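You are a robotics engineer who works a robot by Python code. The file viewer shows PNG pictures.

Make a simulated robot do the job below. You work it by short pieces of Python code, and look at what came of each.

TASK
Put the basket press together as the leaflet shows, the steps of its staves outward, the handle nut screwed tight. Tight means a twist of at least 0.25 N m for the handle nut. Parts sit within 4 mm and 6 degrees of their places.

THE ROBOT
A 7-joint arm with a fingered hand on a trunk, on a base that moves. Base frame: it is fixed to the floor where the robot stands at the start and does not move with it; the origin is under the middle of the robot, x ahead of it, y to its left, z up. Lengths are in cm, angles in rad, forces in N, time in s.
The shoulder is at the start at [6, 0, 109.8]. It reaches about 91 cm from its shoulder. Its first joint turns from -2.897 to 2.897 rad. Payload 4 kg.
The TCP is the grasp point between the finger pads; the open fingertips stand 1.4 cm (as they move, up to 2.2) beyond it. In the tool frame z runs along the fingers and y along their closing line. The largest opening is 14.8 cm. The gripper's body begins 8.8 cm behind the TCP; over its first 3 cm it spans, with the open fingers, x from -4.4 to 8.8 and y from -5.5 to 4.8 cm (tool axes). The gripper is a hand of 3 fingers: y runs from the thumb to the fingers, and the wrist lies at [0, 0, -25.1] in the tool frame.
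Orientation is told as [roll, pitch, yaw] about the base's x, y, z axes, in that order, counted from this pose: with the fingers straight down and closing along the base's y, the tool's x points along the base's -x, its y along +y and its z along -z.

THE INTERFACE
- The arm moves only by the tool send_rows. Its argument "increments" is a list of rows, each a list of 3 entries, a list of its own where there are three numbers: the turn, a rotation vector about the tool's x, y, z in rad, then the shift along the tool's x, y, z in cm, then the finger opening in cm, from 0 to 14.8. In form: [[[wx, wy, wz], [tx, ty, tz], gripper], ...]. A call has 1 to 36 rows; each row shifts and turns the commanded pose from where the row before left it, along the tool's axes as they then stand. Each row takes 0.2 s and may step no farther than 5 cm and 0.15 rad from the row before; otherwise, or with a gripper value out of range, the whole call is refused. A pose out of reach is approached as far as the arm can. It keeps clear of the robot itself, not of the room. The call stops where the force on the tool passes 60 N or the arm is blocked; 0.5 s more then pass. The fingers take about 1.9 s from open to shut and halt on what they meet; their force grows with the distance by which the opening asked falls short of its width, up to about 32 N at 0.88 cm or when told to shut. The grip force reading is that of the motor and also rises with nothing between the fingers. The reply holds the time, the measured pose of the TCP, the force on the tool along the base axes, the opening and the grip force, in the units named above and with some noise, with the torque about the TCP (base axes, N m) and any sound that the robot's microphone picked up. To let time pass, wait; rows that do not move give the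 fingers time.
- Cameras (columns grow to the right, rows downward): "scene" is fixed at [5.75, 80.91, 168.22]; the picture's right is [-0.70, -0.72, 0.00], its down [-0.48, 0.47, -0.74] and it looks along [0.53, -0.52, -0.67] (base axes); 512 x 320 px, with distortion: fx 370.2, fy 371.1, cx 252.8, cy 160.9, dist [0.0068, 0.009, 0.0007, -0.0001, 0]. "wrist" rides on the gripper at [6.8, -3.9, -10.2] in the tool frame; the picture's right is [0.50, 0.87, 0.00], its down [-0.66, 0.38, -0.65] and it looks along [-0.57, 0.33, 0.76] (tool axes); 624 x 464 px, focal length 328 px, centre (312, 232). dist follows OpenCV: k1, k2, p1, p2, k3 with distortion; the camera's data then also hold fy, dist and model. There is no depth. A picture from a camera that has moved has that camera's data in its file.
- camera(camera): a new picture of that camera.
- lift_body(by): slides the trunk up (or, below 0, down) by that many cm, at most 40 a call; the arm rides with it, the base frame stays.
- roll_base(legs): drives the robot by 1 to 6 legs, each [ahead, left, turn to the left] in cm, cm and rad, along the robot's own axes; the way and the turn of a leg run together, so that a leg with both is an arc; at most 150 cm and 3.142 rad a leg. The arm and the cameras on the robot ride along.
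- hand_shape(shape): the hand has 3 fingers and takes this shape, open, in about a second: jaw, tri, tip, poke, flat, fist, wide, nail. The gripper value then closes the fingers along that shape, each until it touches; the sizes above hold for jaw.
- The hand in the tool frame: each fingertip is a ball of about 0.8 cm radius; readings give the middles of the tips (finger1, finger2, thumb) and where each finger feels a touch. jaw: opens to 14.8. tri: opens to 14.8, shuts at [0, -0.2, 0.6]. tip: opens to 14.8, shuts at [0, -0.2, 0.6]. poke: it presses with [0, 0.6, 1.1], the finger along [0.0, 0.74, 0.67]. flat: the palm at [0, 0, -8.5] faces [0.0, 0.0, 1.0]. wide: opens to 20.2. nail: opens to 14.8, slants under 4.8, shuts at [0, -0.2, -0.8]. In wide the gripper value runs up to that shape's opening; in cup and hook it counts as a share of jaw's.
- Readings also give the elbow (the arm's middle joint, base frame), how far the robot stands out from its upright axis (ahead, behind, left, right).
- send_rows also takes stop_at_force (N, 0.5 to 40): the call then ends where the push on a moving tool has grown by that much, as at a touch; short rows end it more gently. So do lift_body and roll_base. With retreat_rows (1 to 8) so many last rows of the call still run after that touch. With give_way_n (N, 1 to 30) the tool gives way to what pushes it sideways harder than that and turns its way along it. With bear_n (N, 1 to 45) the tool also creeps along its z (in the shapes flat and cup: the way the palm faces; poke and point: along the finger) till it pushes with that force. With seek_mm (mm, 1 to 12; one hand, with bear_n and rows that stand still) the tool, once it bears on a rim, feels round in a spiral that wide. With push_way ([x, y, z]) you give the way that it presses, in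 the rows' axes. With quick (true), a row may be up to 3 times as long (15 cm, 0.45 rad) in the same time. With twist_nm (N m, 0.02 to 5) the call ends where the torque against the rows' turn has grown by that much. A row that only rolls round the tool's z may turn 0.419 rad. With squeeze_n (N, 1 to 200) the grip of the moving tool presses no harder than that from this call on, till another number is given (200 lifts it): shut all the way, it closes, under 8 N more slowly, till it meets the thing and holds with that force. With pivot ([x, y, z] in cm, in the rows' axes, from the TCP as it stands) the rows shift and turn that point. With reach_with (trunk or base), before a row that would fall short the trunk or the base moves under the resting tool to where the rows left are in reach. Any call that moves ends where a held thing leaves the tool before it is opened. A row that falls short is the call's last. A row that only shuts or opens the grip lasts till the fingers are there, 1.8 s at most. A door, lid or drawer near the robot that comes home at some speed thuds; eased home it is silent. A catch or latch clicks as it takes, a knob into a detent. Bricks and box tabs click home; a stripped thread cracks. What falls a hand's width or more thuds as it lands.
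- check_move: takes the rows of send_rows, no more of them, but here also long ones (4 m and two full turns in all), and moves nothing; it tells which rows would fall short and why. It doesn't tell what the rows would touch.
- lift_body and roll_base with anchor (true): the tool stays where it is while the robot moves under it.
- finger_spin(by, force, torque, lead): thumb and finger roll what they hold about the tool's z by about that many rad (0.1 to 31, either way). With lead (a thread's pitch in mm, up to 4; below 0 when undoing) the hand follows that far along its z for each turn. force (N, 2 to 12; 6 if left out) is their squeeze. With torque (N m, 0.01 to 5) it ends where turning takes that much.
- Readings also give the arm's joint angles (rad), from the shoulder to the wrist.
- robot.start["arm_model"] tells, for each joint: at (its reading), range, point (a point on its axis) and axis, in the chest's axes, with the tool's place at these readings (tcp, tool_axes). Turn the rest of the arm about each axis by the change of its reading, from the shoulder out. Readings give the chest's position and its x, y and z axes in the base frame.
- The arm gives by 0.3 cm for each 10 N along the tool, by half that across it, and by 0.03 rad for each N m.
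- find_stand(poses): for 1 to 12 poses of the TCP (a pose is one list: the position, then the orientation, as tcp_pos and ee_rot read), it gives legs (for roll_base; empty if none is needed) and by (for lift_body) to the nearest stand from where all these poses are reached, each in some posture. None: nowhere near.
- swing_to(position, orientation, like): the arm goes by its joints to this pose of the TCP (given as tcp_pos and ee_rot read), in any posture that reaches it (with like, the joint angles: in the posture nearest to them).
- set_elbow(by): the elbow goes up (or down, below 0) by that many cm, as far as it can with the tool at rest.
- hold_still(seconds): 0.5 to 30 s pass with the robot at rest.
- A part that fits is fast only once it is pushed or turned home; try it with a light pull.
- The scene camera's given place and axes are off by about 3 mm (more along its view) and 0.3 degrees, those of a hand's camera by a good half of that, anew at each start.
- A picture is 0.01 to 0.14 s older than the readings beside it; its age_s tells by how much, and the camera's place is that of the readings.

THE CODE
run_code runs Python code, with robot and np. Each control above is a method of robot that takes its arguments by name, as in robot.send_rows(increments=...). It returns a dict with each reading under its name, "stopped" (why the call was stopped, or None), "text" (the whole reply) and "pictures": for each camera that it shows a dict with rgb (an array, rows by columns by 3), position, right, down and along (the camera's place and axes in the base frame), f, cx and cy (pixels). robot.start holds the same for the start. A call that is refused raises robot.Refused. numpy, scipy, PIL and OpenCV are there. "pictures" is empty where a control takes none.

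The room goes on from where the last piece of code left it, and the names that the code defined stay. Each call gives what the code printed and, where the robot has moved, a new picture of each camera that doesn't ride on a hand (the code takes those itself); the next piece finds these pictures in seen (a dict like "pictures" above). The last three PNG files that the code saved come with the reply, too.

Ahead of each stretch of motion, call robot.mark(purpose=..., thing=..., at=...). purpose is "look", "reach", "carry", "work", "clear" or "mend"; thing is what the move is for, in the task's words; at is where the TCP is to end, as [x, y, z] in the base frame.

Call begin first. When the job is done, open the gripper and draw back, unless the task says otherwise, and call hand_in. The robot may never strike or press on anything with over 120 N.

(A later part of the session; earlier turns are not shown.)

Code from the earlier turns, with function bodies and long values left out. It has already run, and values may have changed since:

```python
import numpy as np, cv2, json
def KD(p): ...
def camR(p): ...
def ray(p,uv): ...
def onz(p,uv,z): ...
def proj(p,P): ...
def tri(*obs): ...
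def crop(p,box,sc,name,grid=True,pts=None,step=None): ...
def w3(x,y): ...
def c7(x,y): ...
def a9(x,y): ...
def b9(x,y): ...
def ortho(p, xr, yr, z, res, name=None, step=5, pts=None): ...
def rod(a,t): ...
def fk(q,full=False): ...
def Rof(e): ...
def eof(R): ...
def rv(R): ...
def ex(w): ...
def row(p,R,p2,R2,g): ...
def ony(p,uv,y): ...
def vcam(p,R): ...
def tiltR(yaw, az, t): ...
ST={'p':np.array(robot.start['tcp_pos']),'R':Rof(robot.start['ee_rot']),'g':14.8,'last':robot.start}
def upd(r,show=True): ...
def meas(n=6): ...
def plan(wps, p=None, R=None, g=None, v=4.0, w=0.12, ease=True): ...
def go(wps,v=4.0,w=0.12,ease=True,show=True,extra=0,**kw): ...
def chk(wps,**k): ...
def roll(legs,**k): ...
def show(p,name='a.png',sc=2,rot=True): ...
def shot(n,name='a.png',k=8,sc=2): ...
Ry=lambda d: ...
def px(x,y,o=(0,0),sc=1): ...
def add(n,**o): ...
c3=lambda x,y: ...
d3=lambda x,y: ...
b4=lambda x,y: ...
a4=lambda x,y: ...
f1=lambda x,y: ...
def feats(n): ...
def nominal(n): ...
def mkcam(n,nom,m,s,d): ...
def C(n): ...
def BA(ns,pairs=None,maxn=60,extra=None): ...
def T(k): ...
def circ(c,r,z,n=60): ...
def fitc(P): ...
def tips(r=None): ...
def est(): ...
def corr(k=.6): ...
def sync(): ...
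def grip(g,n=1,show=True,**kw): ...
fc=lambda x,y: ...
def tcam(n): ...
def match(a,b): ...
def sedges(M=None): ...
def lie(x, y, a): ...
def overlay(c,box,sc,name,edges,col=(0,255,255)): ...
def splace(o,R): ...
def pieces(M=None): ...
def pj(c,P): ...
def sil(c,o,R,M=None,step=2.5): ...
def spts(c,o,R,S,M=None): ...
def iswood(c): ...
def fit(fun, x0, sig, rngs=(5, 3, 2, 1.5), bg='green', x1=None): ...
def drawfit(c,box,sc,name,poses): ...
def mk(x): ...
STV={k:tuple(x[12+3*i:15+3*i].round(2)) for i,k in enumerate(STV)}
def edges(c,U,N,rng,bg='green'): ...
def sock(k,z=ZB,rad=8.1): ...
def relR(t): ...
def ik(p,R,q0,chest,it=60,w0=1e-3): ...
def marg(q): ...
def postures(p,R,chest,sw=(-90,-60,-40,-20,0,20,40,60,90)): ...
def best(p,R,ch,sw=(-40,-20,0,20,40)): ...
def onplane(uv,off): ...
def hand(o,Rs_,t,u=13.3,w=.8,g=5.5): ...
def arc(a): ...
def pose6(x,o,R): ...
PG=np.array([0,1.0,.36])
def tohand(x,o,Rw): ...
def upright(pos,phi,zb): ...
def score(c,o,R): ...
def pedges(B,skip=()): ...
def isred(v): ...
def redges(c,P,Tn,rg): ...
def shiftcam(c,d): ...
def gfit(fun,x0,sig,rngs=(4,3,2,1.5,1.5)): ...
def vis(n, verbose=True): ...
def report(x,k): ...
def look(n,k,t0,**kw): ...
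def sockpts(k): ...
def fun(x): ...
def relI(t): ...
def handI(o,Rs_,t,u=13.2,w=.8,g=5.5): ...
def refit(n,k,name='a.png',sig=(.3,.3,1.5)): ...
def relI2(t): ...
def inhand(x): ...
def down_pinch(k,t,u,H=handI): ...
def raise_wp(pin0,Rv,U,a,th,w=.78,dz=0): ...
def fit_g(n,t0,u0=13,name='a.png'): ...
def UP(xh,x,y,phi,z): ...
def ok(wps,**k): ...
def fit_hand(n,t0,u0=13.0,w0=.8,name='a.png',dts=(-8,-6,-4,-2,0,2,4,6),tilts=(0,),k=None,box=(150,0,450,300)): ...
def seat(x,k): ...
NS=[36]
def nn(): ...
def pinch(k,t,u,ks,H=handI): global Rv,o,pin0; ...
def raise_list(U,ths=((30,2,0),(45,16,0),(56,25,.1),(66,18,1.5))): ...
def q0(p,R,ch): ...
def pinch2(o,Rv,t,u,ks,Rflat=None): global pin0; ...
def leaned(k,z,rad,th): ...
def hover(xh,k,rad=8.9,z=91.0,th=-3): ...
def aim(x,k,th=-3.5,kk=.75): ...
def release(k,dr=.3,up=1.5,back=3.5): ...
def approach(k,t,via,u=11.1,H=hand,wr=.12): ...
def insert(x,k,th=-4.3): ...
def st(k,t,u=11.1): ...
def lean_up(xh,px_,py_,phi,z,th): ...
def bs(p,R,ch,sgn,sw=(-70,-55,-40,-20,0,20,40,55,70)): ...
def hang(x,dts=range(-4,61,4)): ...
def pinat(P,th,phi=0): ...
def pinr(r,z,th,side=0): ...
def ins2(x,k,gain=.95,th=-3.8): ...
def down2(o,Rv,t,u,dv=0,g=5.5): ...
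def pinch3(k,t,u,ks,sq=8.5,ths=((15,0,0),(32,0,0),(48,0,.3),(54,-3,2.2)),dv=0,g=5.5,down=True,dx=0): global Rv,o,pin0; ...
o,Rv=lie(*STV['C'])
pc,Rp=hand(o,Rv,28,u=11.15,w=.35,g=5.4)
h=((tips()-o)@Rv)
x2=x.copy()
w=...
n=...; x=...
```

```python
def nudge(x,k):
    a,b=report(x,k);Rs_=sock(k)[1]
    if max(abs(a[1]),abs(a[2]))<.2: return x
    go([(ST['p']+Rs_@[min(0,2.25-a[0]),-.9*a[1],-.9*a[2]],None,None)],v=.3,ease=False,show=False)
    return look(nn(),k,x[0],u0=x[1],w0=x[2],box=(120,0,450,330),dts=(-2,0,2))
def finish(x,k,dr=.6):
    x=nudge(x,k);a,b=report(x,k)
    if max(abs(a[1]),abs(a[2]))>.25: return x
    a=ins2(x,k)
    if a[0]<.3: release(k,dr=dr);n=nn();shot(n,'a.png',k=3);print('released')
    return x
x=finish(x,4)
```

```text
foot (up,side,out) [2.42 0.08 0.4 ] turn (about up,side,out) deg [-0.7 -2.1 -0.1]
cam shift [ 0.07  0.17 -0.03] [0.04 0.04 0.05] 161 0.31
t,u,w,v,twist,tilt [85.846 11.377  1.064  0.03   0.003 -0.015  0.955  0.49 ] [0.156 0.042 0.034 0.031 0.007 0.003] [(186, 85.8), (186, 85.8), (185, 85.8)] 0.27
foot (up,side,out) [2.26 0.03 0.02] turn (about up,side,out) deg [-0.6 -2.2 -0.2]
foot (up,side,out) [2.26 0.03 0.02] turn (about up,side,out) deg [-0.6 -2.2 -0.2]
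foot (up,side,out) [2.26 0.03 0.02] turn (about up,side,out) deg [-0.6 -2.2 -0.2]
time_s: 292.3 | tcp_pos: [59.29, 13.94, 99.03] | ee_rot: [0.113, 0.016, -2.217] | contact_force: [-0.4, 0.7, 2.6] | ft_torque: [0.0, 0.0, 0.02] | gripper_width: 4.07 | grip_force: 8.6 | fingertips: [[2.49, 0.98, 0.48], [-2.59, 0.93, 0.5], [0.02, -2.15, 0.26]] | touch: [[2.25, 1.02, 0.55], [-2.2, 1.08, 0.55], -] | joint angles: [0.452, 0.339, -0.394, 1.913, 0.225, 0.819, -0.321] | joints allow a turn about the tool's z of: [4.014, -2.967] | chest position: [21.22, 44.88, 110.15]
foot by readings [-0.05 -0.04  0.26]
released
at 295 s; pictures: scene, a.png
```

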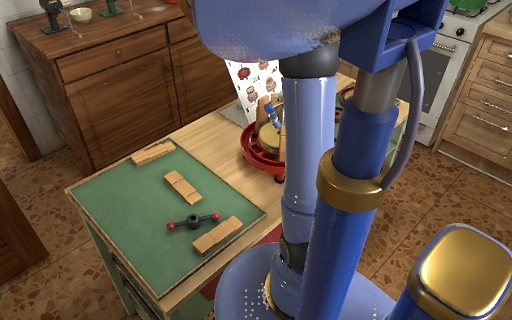

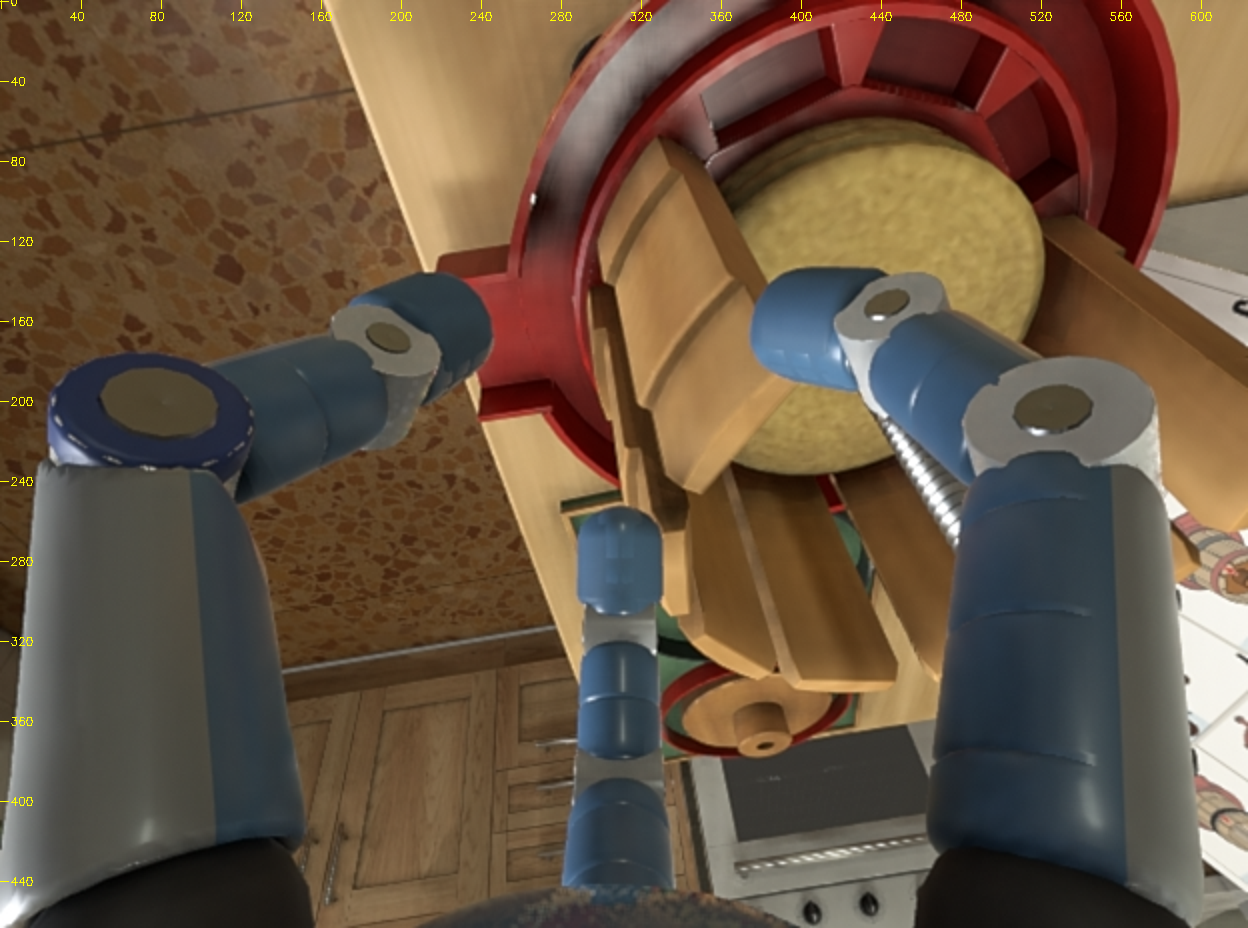

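```python
if approach('H',32,[(57,22,105),(56.6,36,95)],u=11.4):
    n='W%d'%NS[0];ortho(C(n),(50,68),(33,56),83.7,45,'b.png',step=2)
```

```text
time_s: 297.3 | tcp_pos: [56.74, 41.65, 87.84] | ee_rot: [-0.555, -0.004, -3.136] | contact_force: [0.5, 0.0, 0.5] | ft_torque: [0.01, -0.04, 0.02] | gripper_width: 5.95 | grip_force: 0.0 | fingertips: [[3.33, 1.83, 0.55], [-3.3, 1.89, 0.61], [-0.07, -3.68, 0.58]] | joint angles: [0.291, 0.499, -0.234, 2.293, 0.812, 0.862, 0.349] | joints allow a turn about the tool's z of: [2.967, -5.236] | chest position: [21.23, 44.87, 110.14]
H [ 56.54  51.86 270.05] -> [ 56.53  51.86 270.14] [0.01 0.01 0.12] 173 0.46
at 297 s; pictures: scene, a.png, b.png
```

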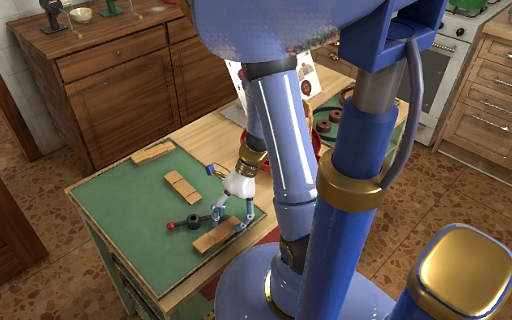

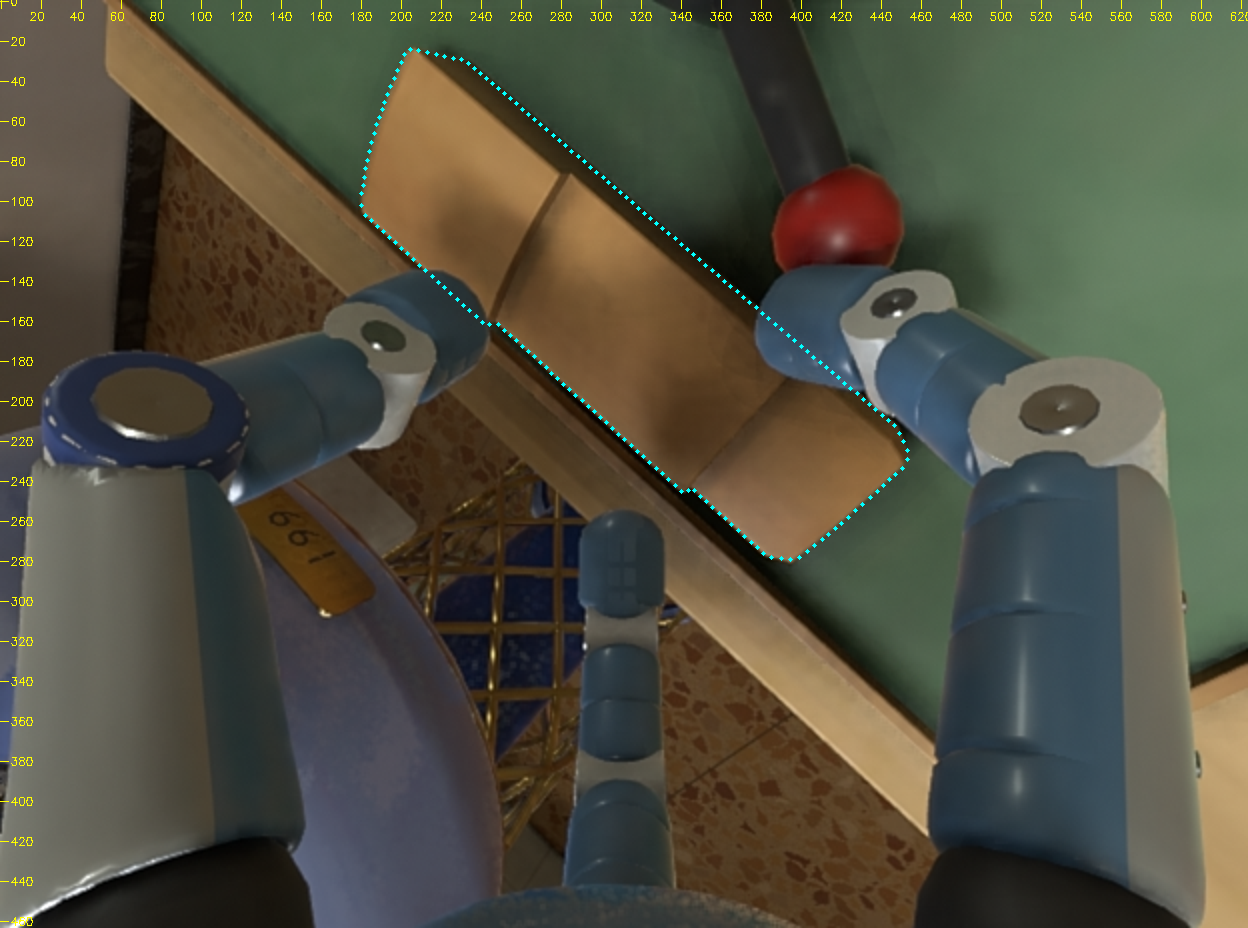

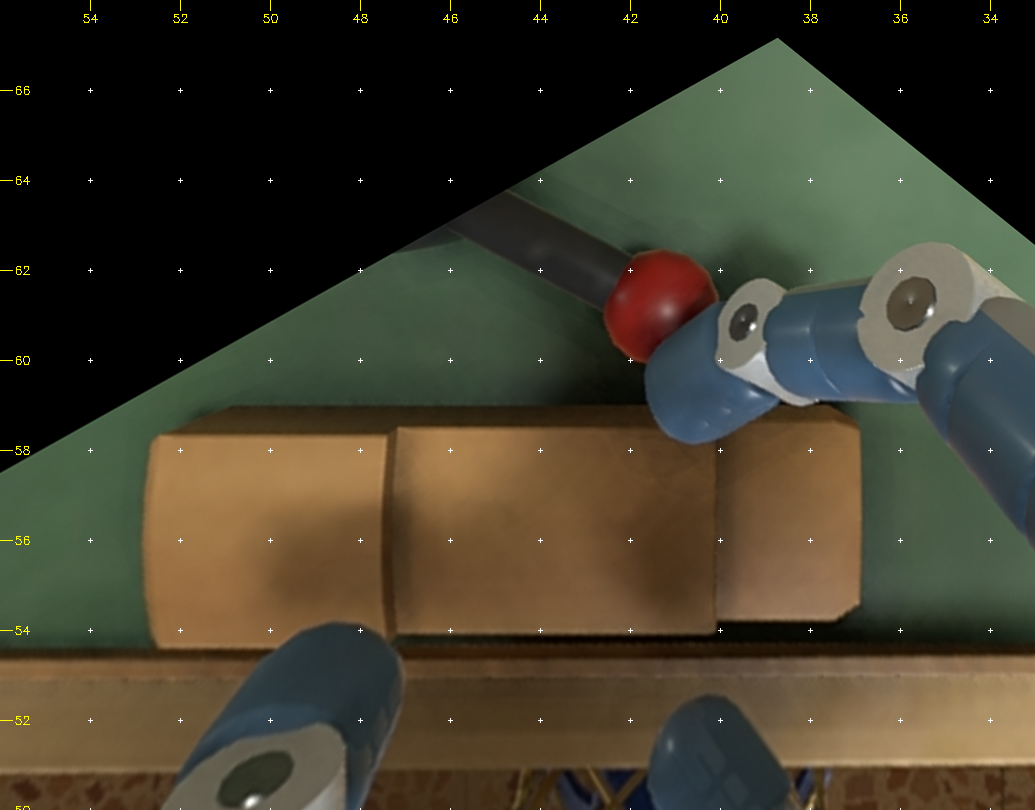

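```python
o,Rv=lie(*STV['H']);v_=Rv[:,1];u=11.55
pa,Rp=hand(o,Rv,32,u=u,w=2.4,g=5.5);pb,_=hand(o,Rv,32,u=u,w=1.35,g=5.4);pc,_=hand(o,Rv,32,u=u,w=1.0,g=5.4);pd,_=hand(o,Rv,32,u=u,w=.35,g=5.4)
R2=ex([0,0,np.radians(3)])@Rp
r=go([(pa,Rp,5.4),(pb+.05*v_,Rp,5.4),(pc+.55*v_,R2,5.4),(pd+.7*v_,R2,5.4)],v=.45,stop_at_force=4.5);sync();h=((tips()-o)@Rv);print(h.round(2))
n=nn();shot(n,None,k=4);refit(n,'H',None,sig=(.5,.5,4));drawfit(C(n),(160,0,560,360),3,'a.png',[lie(*STV['H'])]);o,Rv=lie(*STV['H']);print(((tips()-o)@Rv).round(2))
```

```text
time_s: 299.6 | tcp_pos: [57.17, 41.33, 85.2] | ee_rot: [-0.549, 0.004, -3.088] | contact_force: [-1.4, -0.6, 1.2] | ft_torque: [-0.03, -0.01, -0.05] | gripper_width: 5.44 | grip_force: 0.0 | fingertips: [[3.06, 1.79, 0.62], [-2.99, 1.7, 0.58], [0.0, -3.5, 0.6]] | touch: [[3.05, 2.07, 1.08], [-2.57, 1.91, 1.15], -] | joint angles: [0.307, 0.588, -0.209, 2.255, 0.833, 0.829, 0.279] | joints allow a turn about the tool's z of: [2.967, -5.061] | chest position: [21.22, 44.87, 110.13] | stopped in row 9: the force on the tool changed by as much as was asked; the commanded pose now lies on the row's line, as far along as the tool got
STOPPED stopped in row 9: the force on the tool changed by as much as was asked; the commanded pose now lies on the row's line, as far along as the tool got
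[[11.58  3.74  0.76]
 [11.84 -2.31  0.82]
 [ 7.24  0.44  3.52]]
H [ 56.53  51.86 270.14] -> [ 56.39  51.88 274.07] [0.01 0.01 0.1 ] 229 0.4
[[11.84  3.08  0.76]
 [11.68 -2.97  0.82]
 [ 7.28  0.09  3.52]]
at 300 s; pictures: scene, a.png
```

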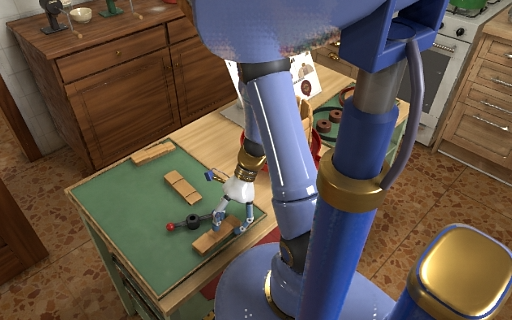

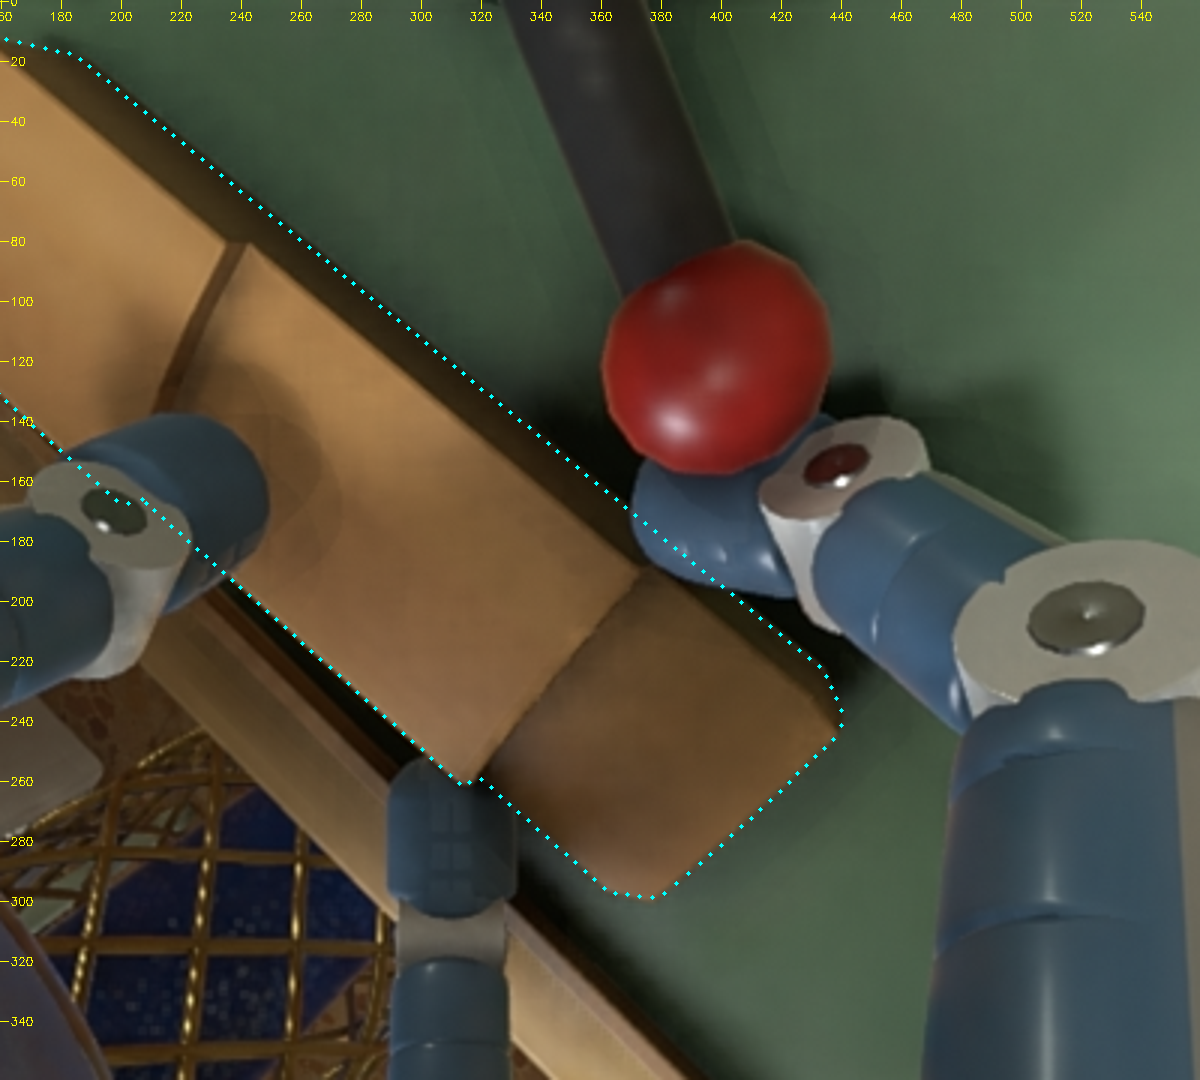

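```python
r=go([(ST['p']+[0,0,-.15]-.5*Rv[:,0],None,3.6)],squeeze_n=8.5,extra=2)
if r['grip_force']>6 and 4<r['gripper_width']<5.3:
    robot.mark(purpose='carry',thing='stave',at=list((sock(3,99,9.5)[0]).round(1)))
    n=nn();shot(n,None,k=2);x=fit_hand(n,32,u0=11.3,w0=.8,name=None,dts=(-2,0,2))
    ft=np.array(r['fingertips']);PG[:]=[0,*ft[:2,1:].mean(0)];pin0=ST['p']+ST['R']@PG;off=np.array([-.8,-.6,0])
    w=[raise_wp(pin0+off*f,Rv,x[1]+.2,a,32+dt,dz=dz) for f,a,dt,dz in ((.6,5,0,0),(1,15,-2,0),(1,32,-7,0),(1,48,-12,.3),(1,56,-15,2.6))]
    if x[1]<11.6 and ok(w,v=2.2):
        go(w,v=2.2);x[0]=58.;x=hang(x,range(0,41,4))
```

```text
time_s: 300.7 | tcp_pos: [57.22, 41.92, 84.88] | ee_rot: [-0.549, 0.004, -3.088] | contact_force: [-0.5, -1.3, 0.3] | mean force: [-0.22, -1.83, 2.68] | ft_torque: [-0.03, 0.01, -0.05] | gripper_width: 4.61 | grip_force: 8.3 | fingertips: [[2.73, 1.53, 0.43], [-2.96, 1.55, 0.45], [0.01, -2.62, 0.49]] | touch: [[2.41, 1.5, 0.41], [-2.16, 1.57, 0.41], -] | joint angles: [0.3, 0.588, -0.199, 2.262, 0.845, 0.815, 0.279] | joints allow a turn about the tool's z of: [2.967, -5.061] | chest position: [21.23, 44.86, 110.13]
t,u,w,v,twist,tilt [31.63  11.66   0.868 -0.091 -0.014 -0.026  1.54   0.44 ] [0.297 0.016 0.045 0.026 0.006 0.008] [(282, 31.6), (281, 31.6), (279, 31.7)] 0.27
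at 301 s; pictures: scene
```

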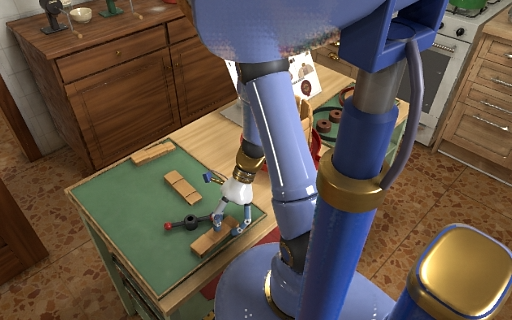

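```python
robot.mark(purpose='mend',thing='stave',at=list((ST['p']-.8*Rv[:,0]).round(1)))
p=ST['p'].copy()
go([(p+[-.1,0,.35],None,5.5)],extra=1,show=False)
go([(p+[-.15,0,.3]-.85*Rv[:,0],None,5.5)],v=.45,ease=False,show=False)
r=go([(p+[-.1,0,0]-.85*Rv[:,0],None,3.6)],extra=2)
n=nn();shot(n,None,k=2);x=fit_hand(n,32,u0=11.0,w0=.8,dts=(-2,0,2),box=(160,0,490,330))
```

```text
time_s: 303.6 | tcp_pos: [57.14, 42.83, 84.99] | ee_rot: [-0.548, 0.004, -3.09] | contact_force: [-0.1, -0.4, -1.7] | mean force: [-0.48, -0.88, 1.13] | ft_torque: [-0.02, 0.02, -0.04] | gripper_width: 4.39 | grip_force: 8.6 | fingertips: [[2.78, 1.27, 0.52], [-2.73, 1.22, 0.48], [-0.06, -2.29, 0.28]] | touch: [[2.42, 1.29, 0.55], [-2.24, 1.17, 0.48], -] | joint angles: [0.29, 0.581, -0.188, 2.279, 0.86, 0.801, 0.283] | joints allow a turn about the tool's z of: [2.967, -5.061] | chest position: [21.23, 44.87, 110.13]
t,u,w,v,twist,tilt [32.515 10.898  0.831  0.031  0.005 -0.026  1.245  0.5  ] [0.305 0.017 0.04  0.026 0.006 0.008] [(251, 32.5), (250, 32.5), (248, 32.5)] 0.26
at 304 s; pictures: scene, a.png
```

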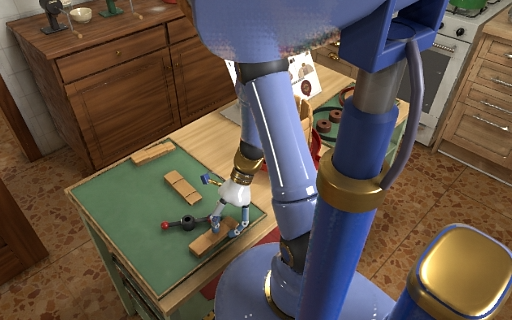

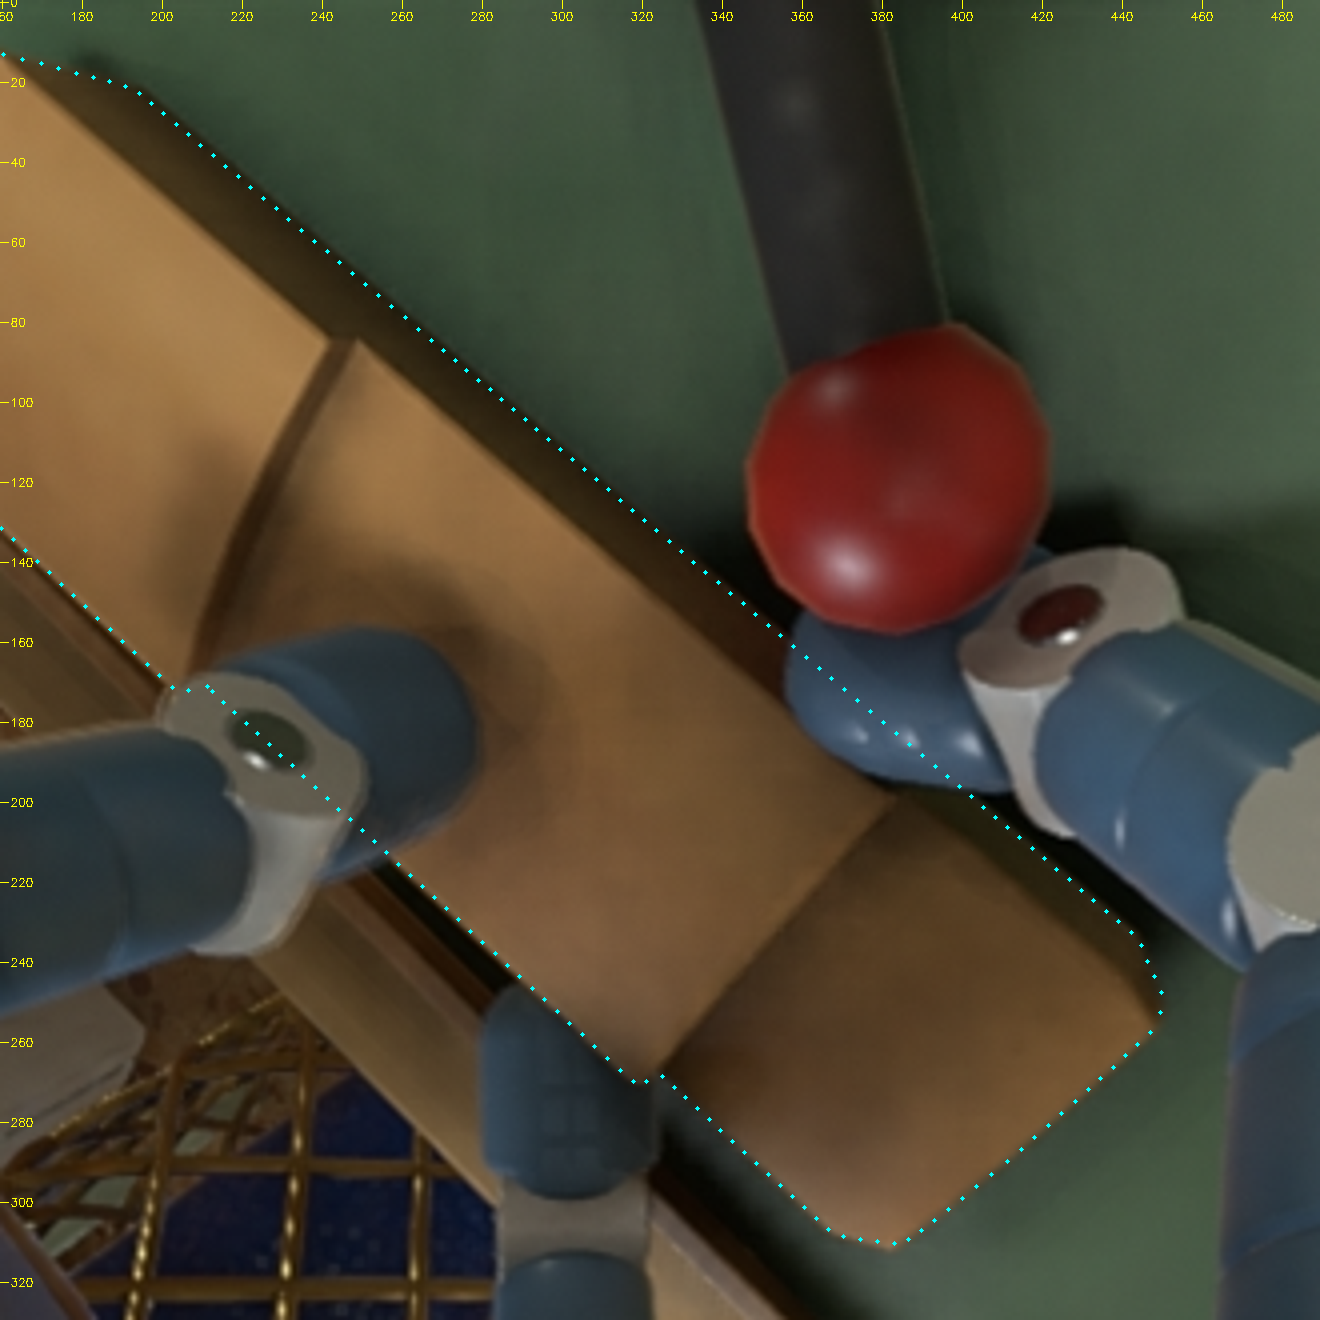

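```python
robot.mark(purpose='carry',thing='stave',at=list((sock(3,99,9.5)[0]).round(1)))
PG[:]=[0,x[6],x[7]];pin0=ST['p']+ST['R']@PG;off=np.array([-.7,-1.4,0])
w=[raise_wp(pin0+off*f,Rv,x[1]+.2,a,32+dt,dz=dz) for f,a,dt,dz in ((.7,5,0,0),(1,15,-2,0),(1,32,-7,0),(1,48,-12,.3),(1,56,-15,2.6))]
if ok(w,v=2.0):
    go(w,v=2.0);x[0]=58.;x=hang(x,range(0,41,4))
```

```text
time_s: 306.0 | tcp_pos: [55.87, 46.99, 96.19] | ee_rot: [-0.305, -0.001, -3.07] | contact_force: [0.2, 0.2, -0.7] | ft_torque: [0.0, 0.0, -0.01] | gripper_width: 4.21 | grip_force: 8.9 | fingertips: [[2.81, 1.11, 0.53], [-2.68, 1.06, 0.5], [0.04, -2.13, 0.23]] | touch: [[2.23, 1.12, 0.47], [-2.18, 0.98, 0.51], -] | joint angles: [-0.065, 0.094, -0.251, 2.381, 0.447, 0.803, 0.976] | joints allow a turn about the tool's z of: [2.094, -4.014] | chest position: [21.24, 44.87, 110.14]
t,u,w,v,twist,tilt [63.864 10.875  0.814  0.096  0.011 -0.025  1.085  0.515] [0.23  0.02  0.042 0.024 0.01  0.004] [(210, 63.9), (210, 63.9), (193, 62.3), (170, 64.4), (69, 74.9)] 0.38
from vertical 43.6 foot [55.3 52.9 86.9]
at 308 s; pictures: scene, a.png
```

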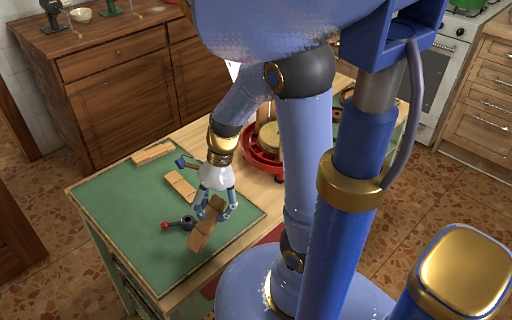

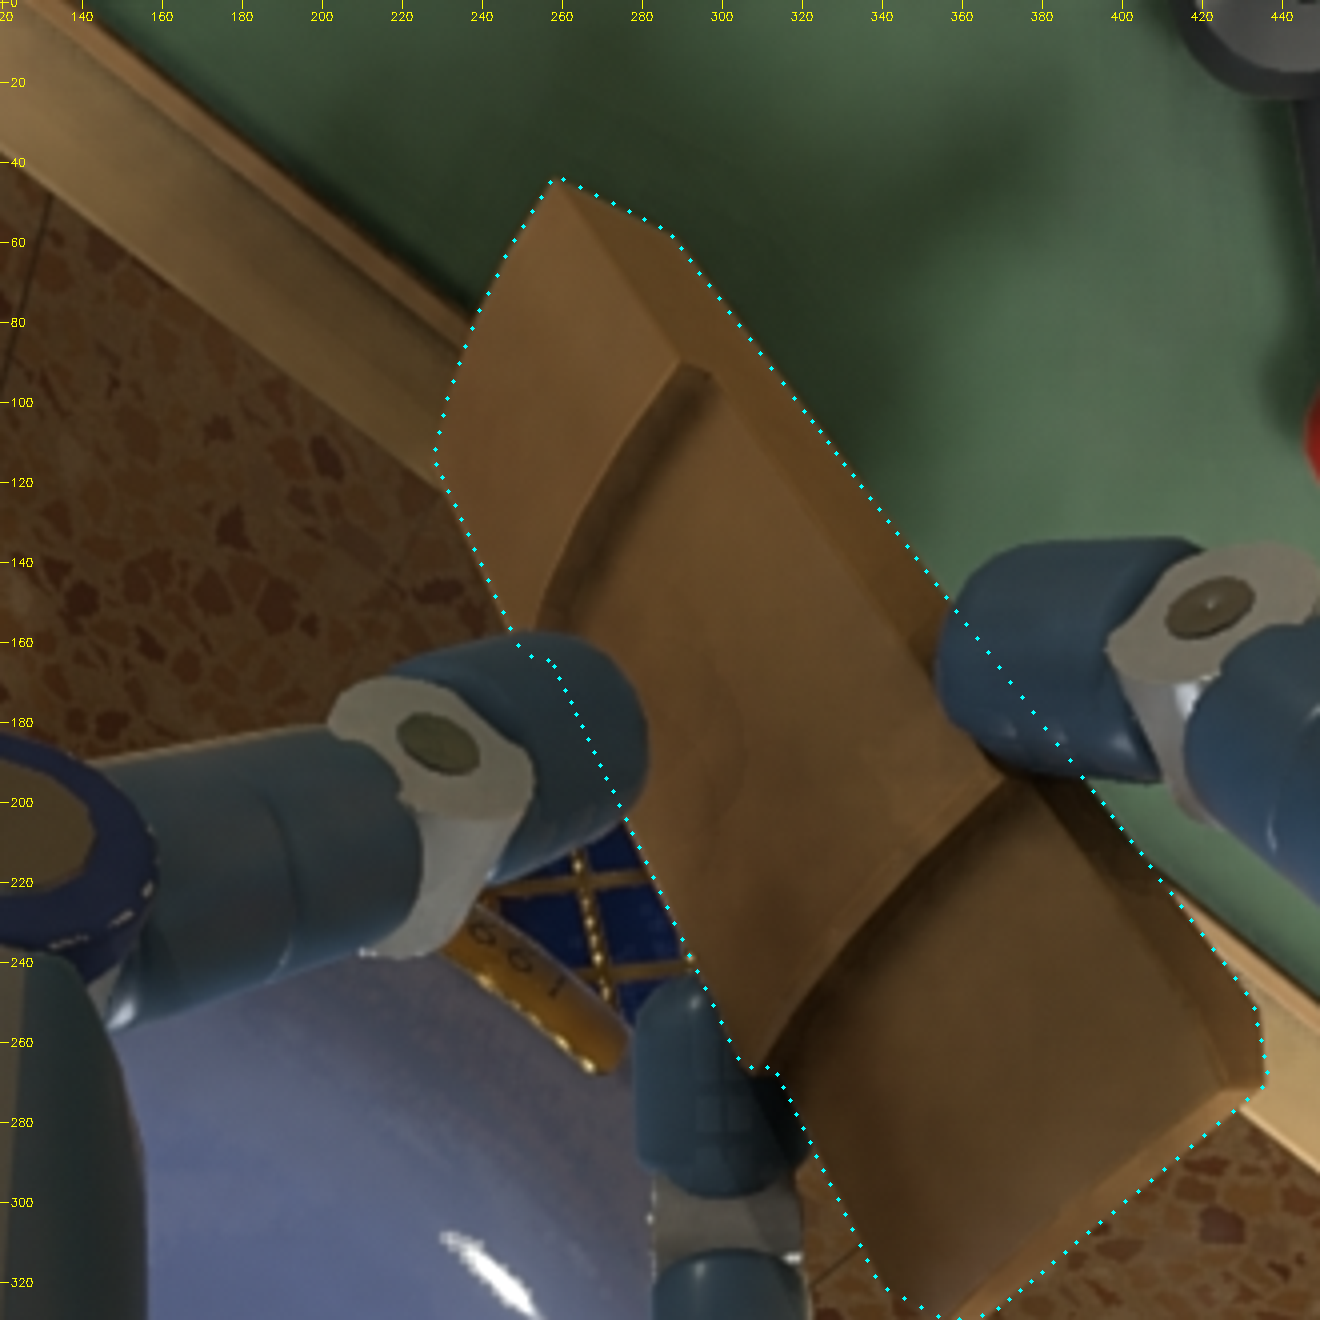

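```python
x2=x.copy();x2[0]-=4.6
w=[lean_up(x2,59,40,98,91.5,22),lean_up(x2,63,24,105,92,2),(*tohand(x2,*leaned(3,91.3,8.7,-3.5)),None),(*tohand(x2,*leaned(3,89.85,8.0,-3.5)),None)]
if ok(w,v=3.2):
    go(w,v=3.2);n=nn();x=look(n,3,x2[0],u0=x[1],w0=x[2],box=(120,0,450,330),dts=(-3,0,3))
```

```text
time_s: 312.9 | tcp_pos: [64.87, 17.59, 100.3] | ee_rot: [0.592, 0.015, -2.821] | contact_force: [0.8, -0.3, -0.6] | ft_torque: [0.02, -0.03, 0.02] | gripper_width: 4.19 | grip_force: 8.1 | fingertips: [[2.81, 1.11, 0.53], [-2.68, 1.06, 0.5], [0.04, -2.13, 0.23]] | touch: [[2.21, 1.07, 0.51], [-2.17, 1.08, 0.52], -] | joint angles: [0.038, 0.234, -0.403, 2.164, -0.801, 0.463, 1.513] | joints allow a turn about the tool's z of: [3.142, -4.712] | chest position: [21.24, 44.87, 110.14]
cam shift [0.1  0.08 0.02] [0.05 0.04 0.07] 52 0.3
t,u,w,v,twist,tilt [58.96  10.878  0.671  0.203  0.016 -0.045  1.085  0.515] [0.208 0.015 0.04  0.022 0.01  0.005] [(233, 59.0), (231, 59.0), (229, 58.9)] 0.37
foot (up,side,out) [2.26 0.24 0.15] turn (about up,side,out) deg [-0.8 -2.9  0.7]
at 313 s; pictures: scene, a.png
```

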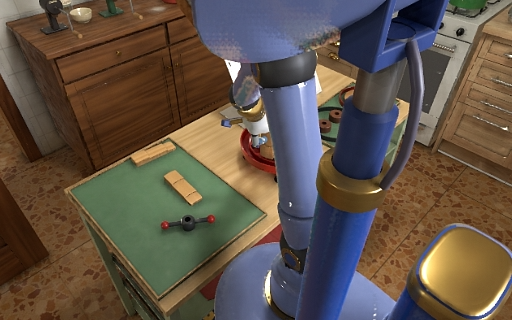

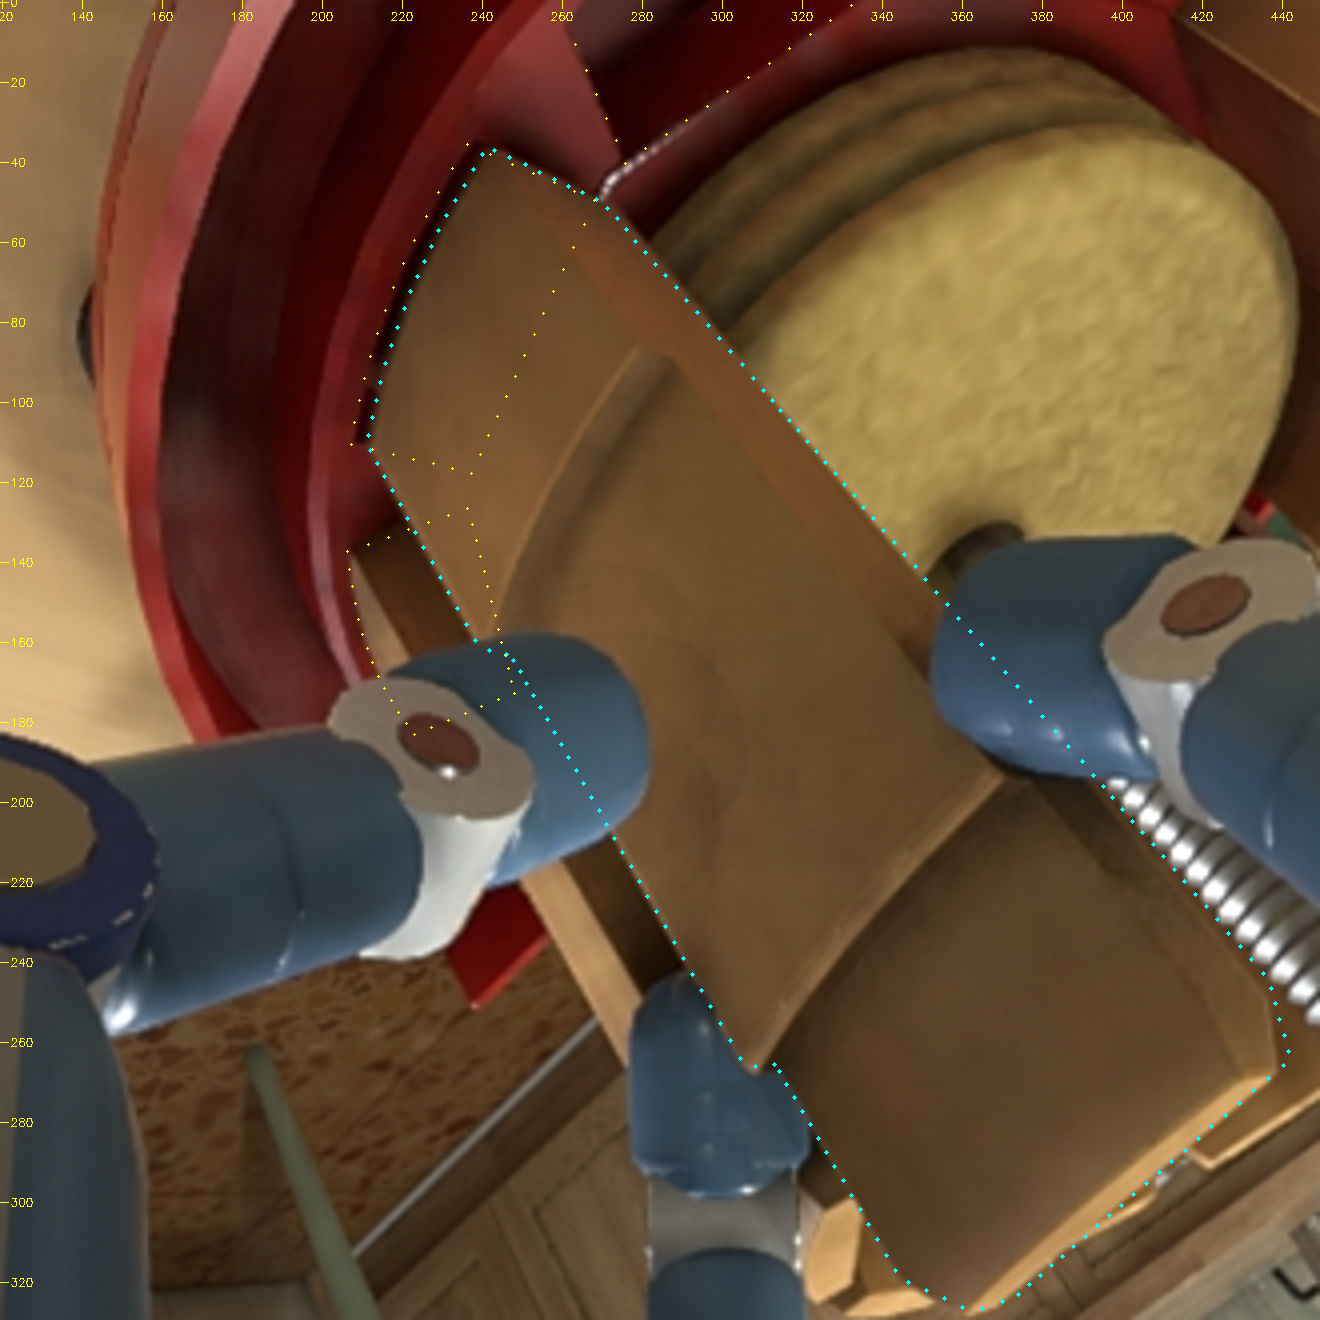

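```python
def fit_tight(n,x0,sig=(4,.08,.05,.04,.012,.012)):
    c=tcam(n);f=lambda y:[(c,*inhand(np.r_[y,x0[6:]]),None)]
    y,sd,kk,m=fit(f,x0[:6],sig,rngs=(3,2,1.5),bg='any');print(y.round(3),kk,round(m,2),score(*f(y)[0][:3]));return np.r_[y,x0[6:]]
xt=fit_tight('W%d'%NS[0],np.array([59.2,10.875,.83,.08,.012,-.02,1.085,.515]));report(xt,3)
drawfit(tcam('W%d'%NS[0]),(190,20,450,340),4,'a.png',[inhand(xt)])
```

```text
[58.414 10.913  0.785  0.103  0.018 -0.034] 248 0.41 246
foot (up,side,out) [2.21 0.26 0.14] turn (about up,side,out) deg [-0.6 -2.3  0.1]
at 313 s; pictures: a.png
```

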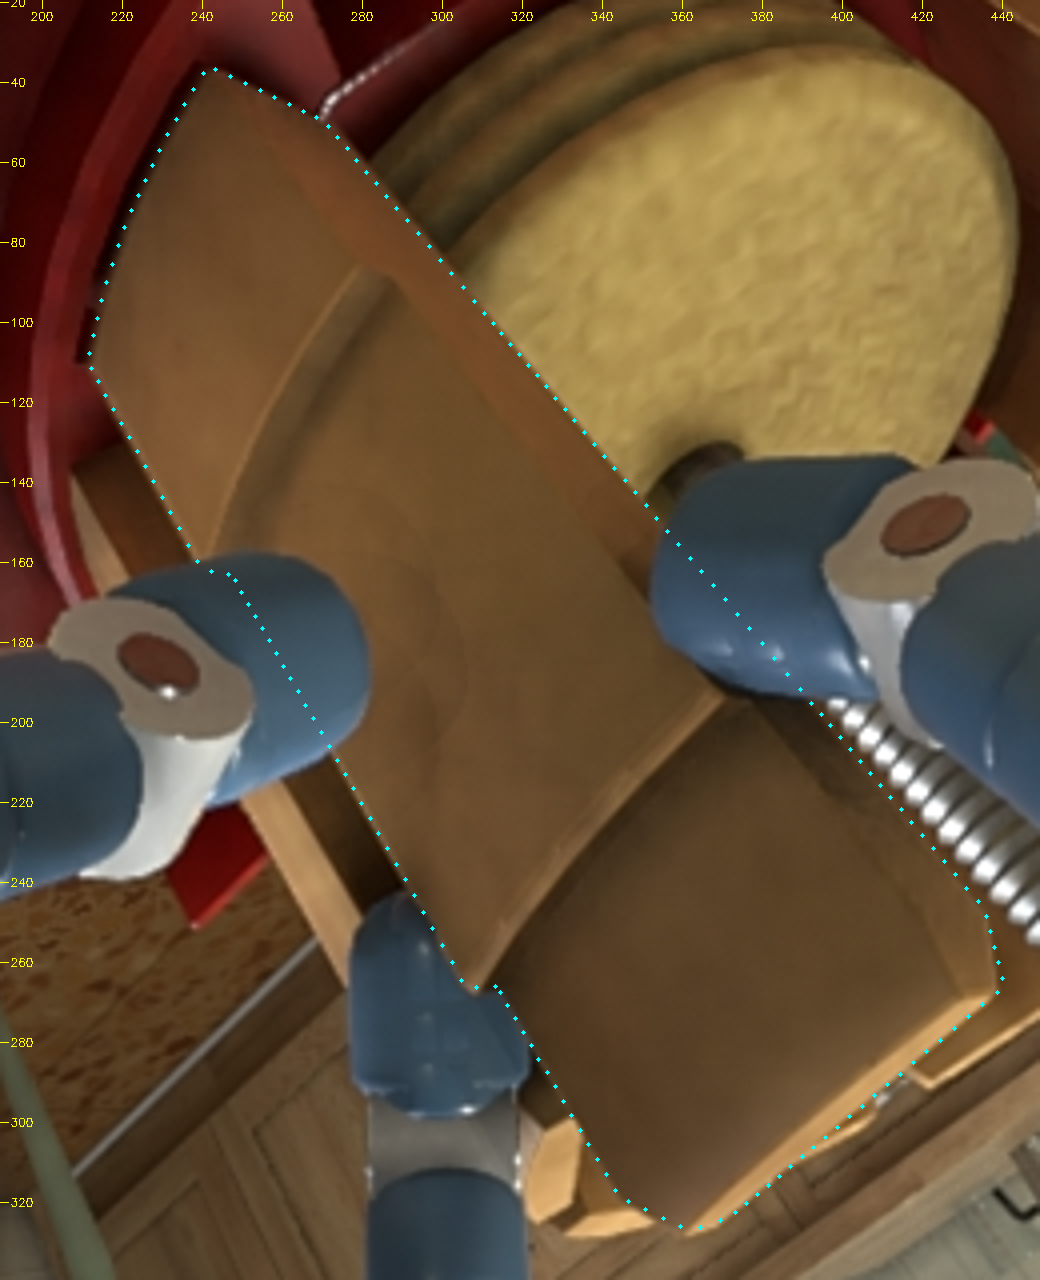

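```python
x=finish(xt,3,dr=.5)
```

```text
foot (up,side,out) [2.21 0.26 0.14] turn (about up,side,out) deg [-0.6 -2.3  0.1]
cam shift [ 0.11  0.07 -0.02] [0.04 0.05 0.08] 55 0.44
t,u,w,v,twist,tilt [58.511 10.913  0.765  0.1    0.018 -0.032  1.085  0.515] [0.212 0.013 0.039 0.02  0.009 0.005] [(268, 58.5), (268, 58.5), (267, 58.5)] 0.29
foot (up,side,out) [ 2.3  -0.09  0.07] turn (about up,side,out) deg [-0.4 -2.4 -0. ]
foot (up,side,out) [ 2.3  -0.09  0.07] turn (about up,side,out) deg [-0.4 -2.4 -0. ]
foot (up,side,out) [ 2.3  -0.09  0.07] turn (about up,side,out) deg [-0.4 -2.4 -0. ]
time_s: 315.8 | tcp_pos: [64.55, 17.61, 98.23] | ee_rot: [0.595, 0.013, -2.819] | contact_force: [-0.1, -0.4, 0.3] | ft_torque: [-0.06, 0.03, 0.04] | gripper_width: 4.22 | grip_force: 9.0 | fingertips: [[2.81, 1.11, 0.53], [-2.68, 1.06, 0.5], [0.04, -2.13, 0.23]] | touch: [[2.2, 1.12, 0.47], [-2.17, 0.96, 0.54], -] | joint angles: [0.01, 0.283, -0.438, 2.194, -0.869, 0.398, 1.602] | joints allow a turn about the tool's z of: [3.316, -4.712] | chest position: [21.22, 44.88, 110.13] | stopped in row 7: the force on the tool changed by as much as was asked; the commanded pose now lies on the row's line, as far along as the tool got
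STOPPED stopped in row 7: the force on the tool changed by as much as was asked; the commanded pose now lies on the row's line, as far along as the tool got
foot by readings [ 0.14 -0.14  0.13]
released
at 318 s; pictures: scene, a.png
```

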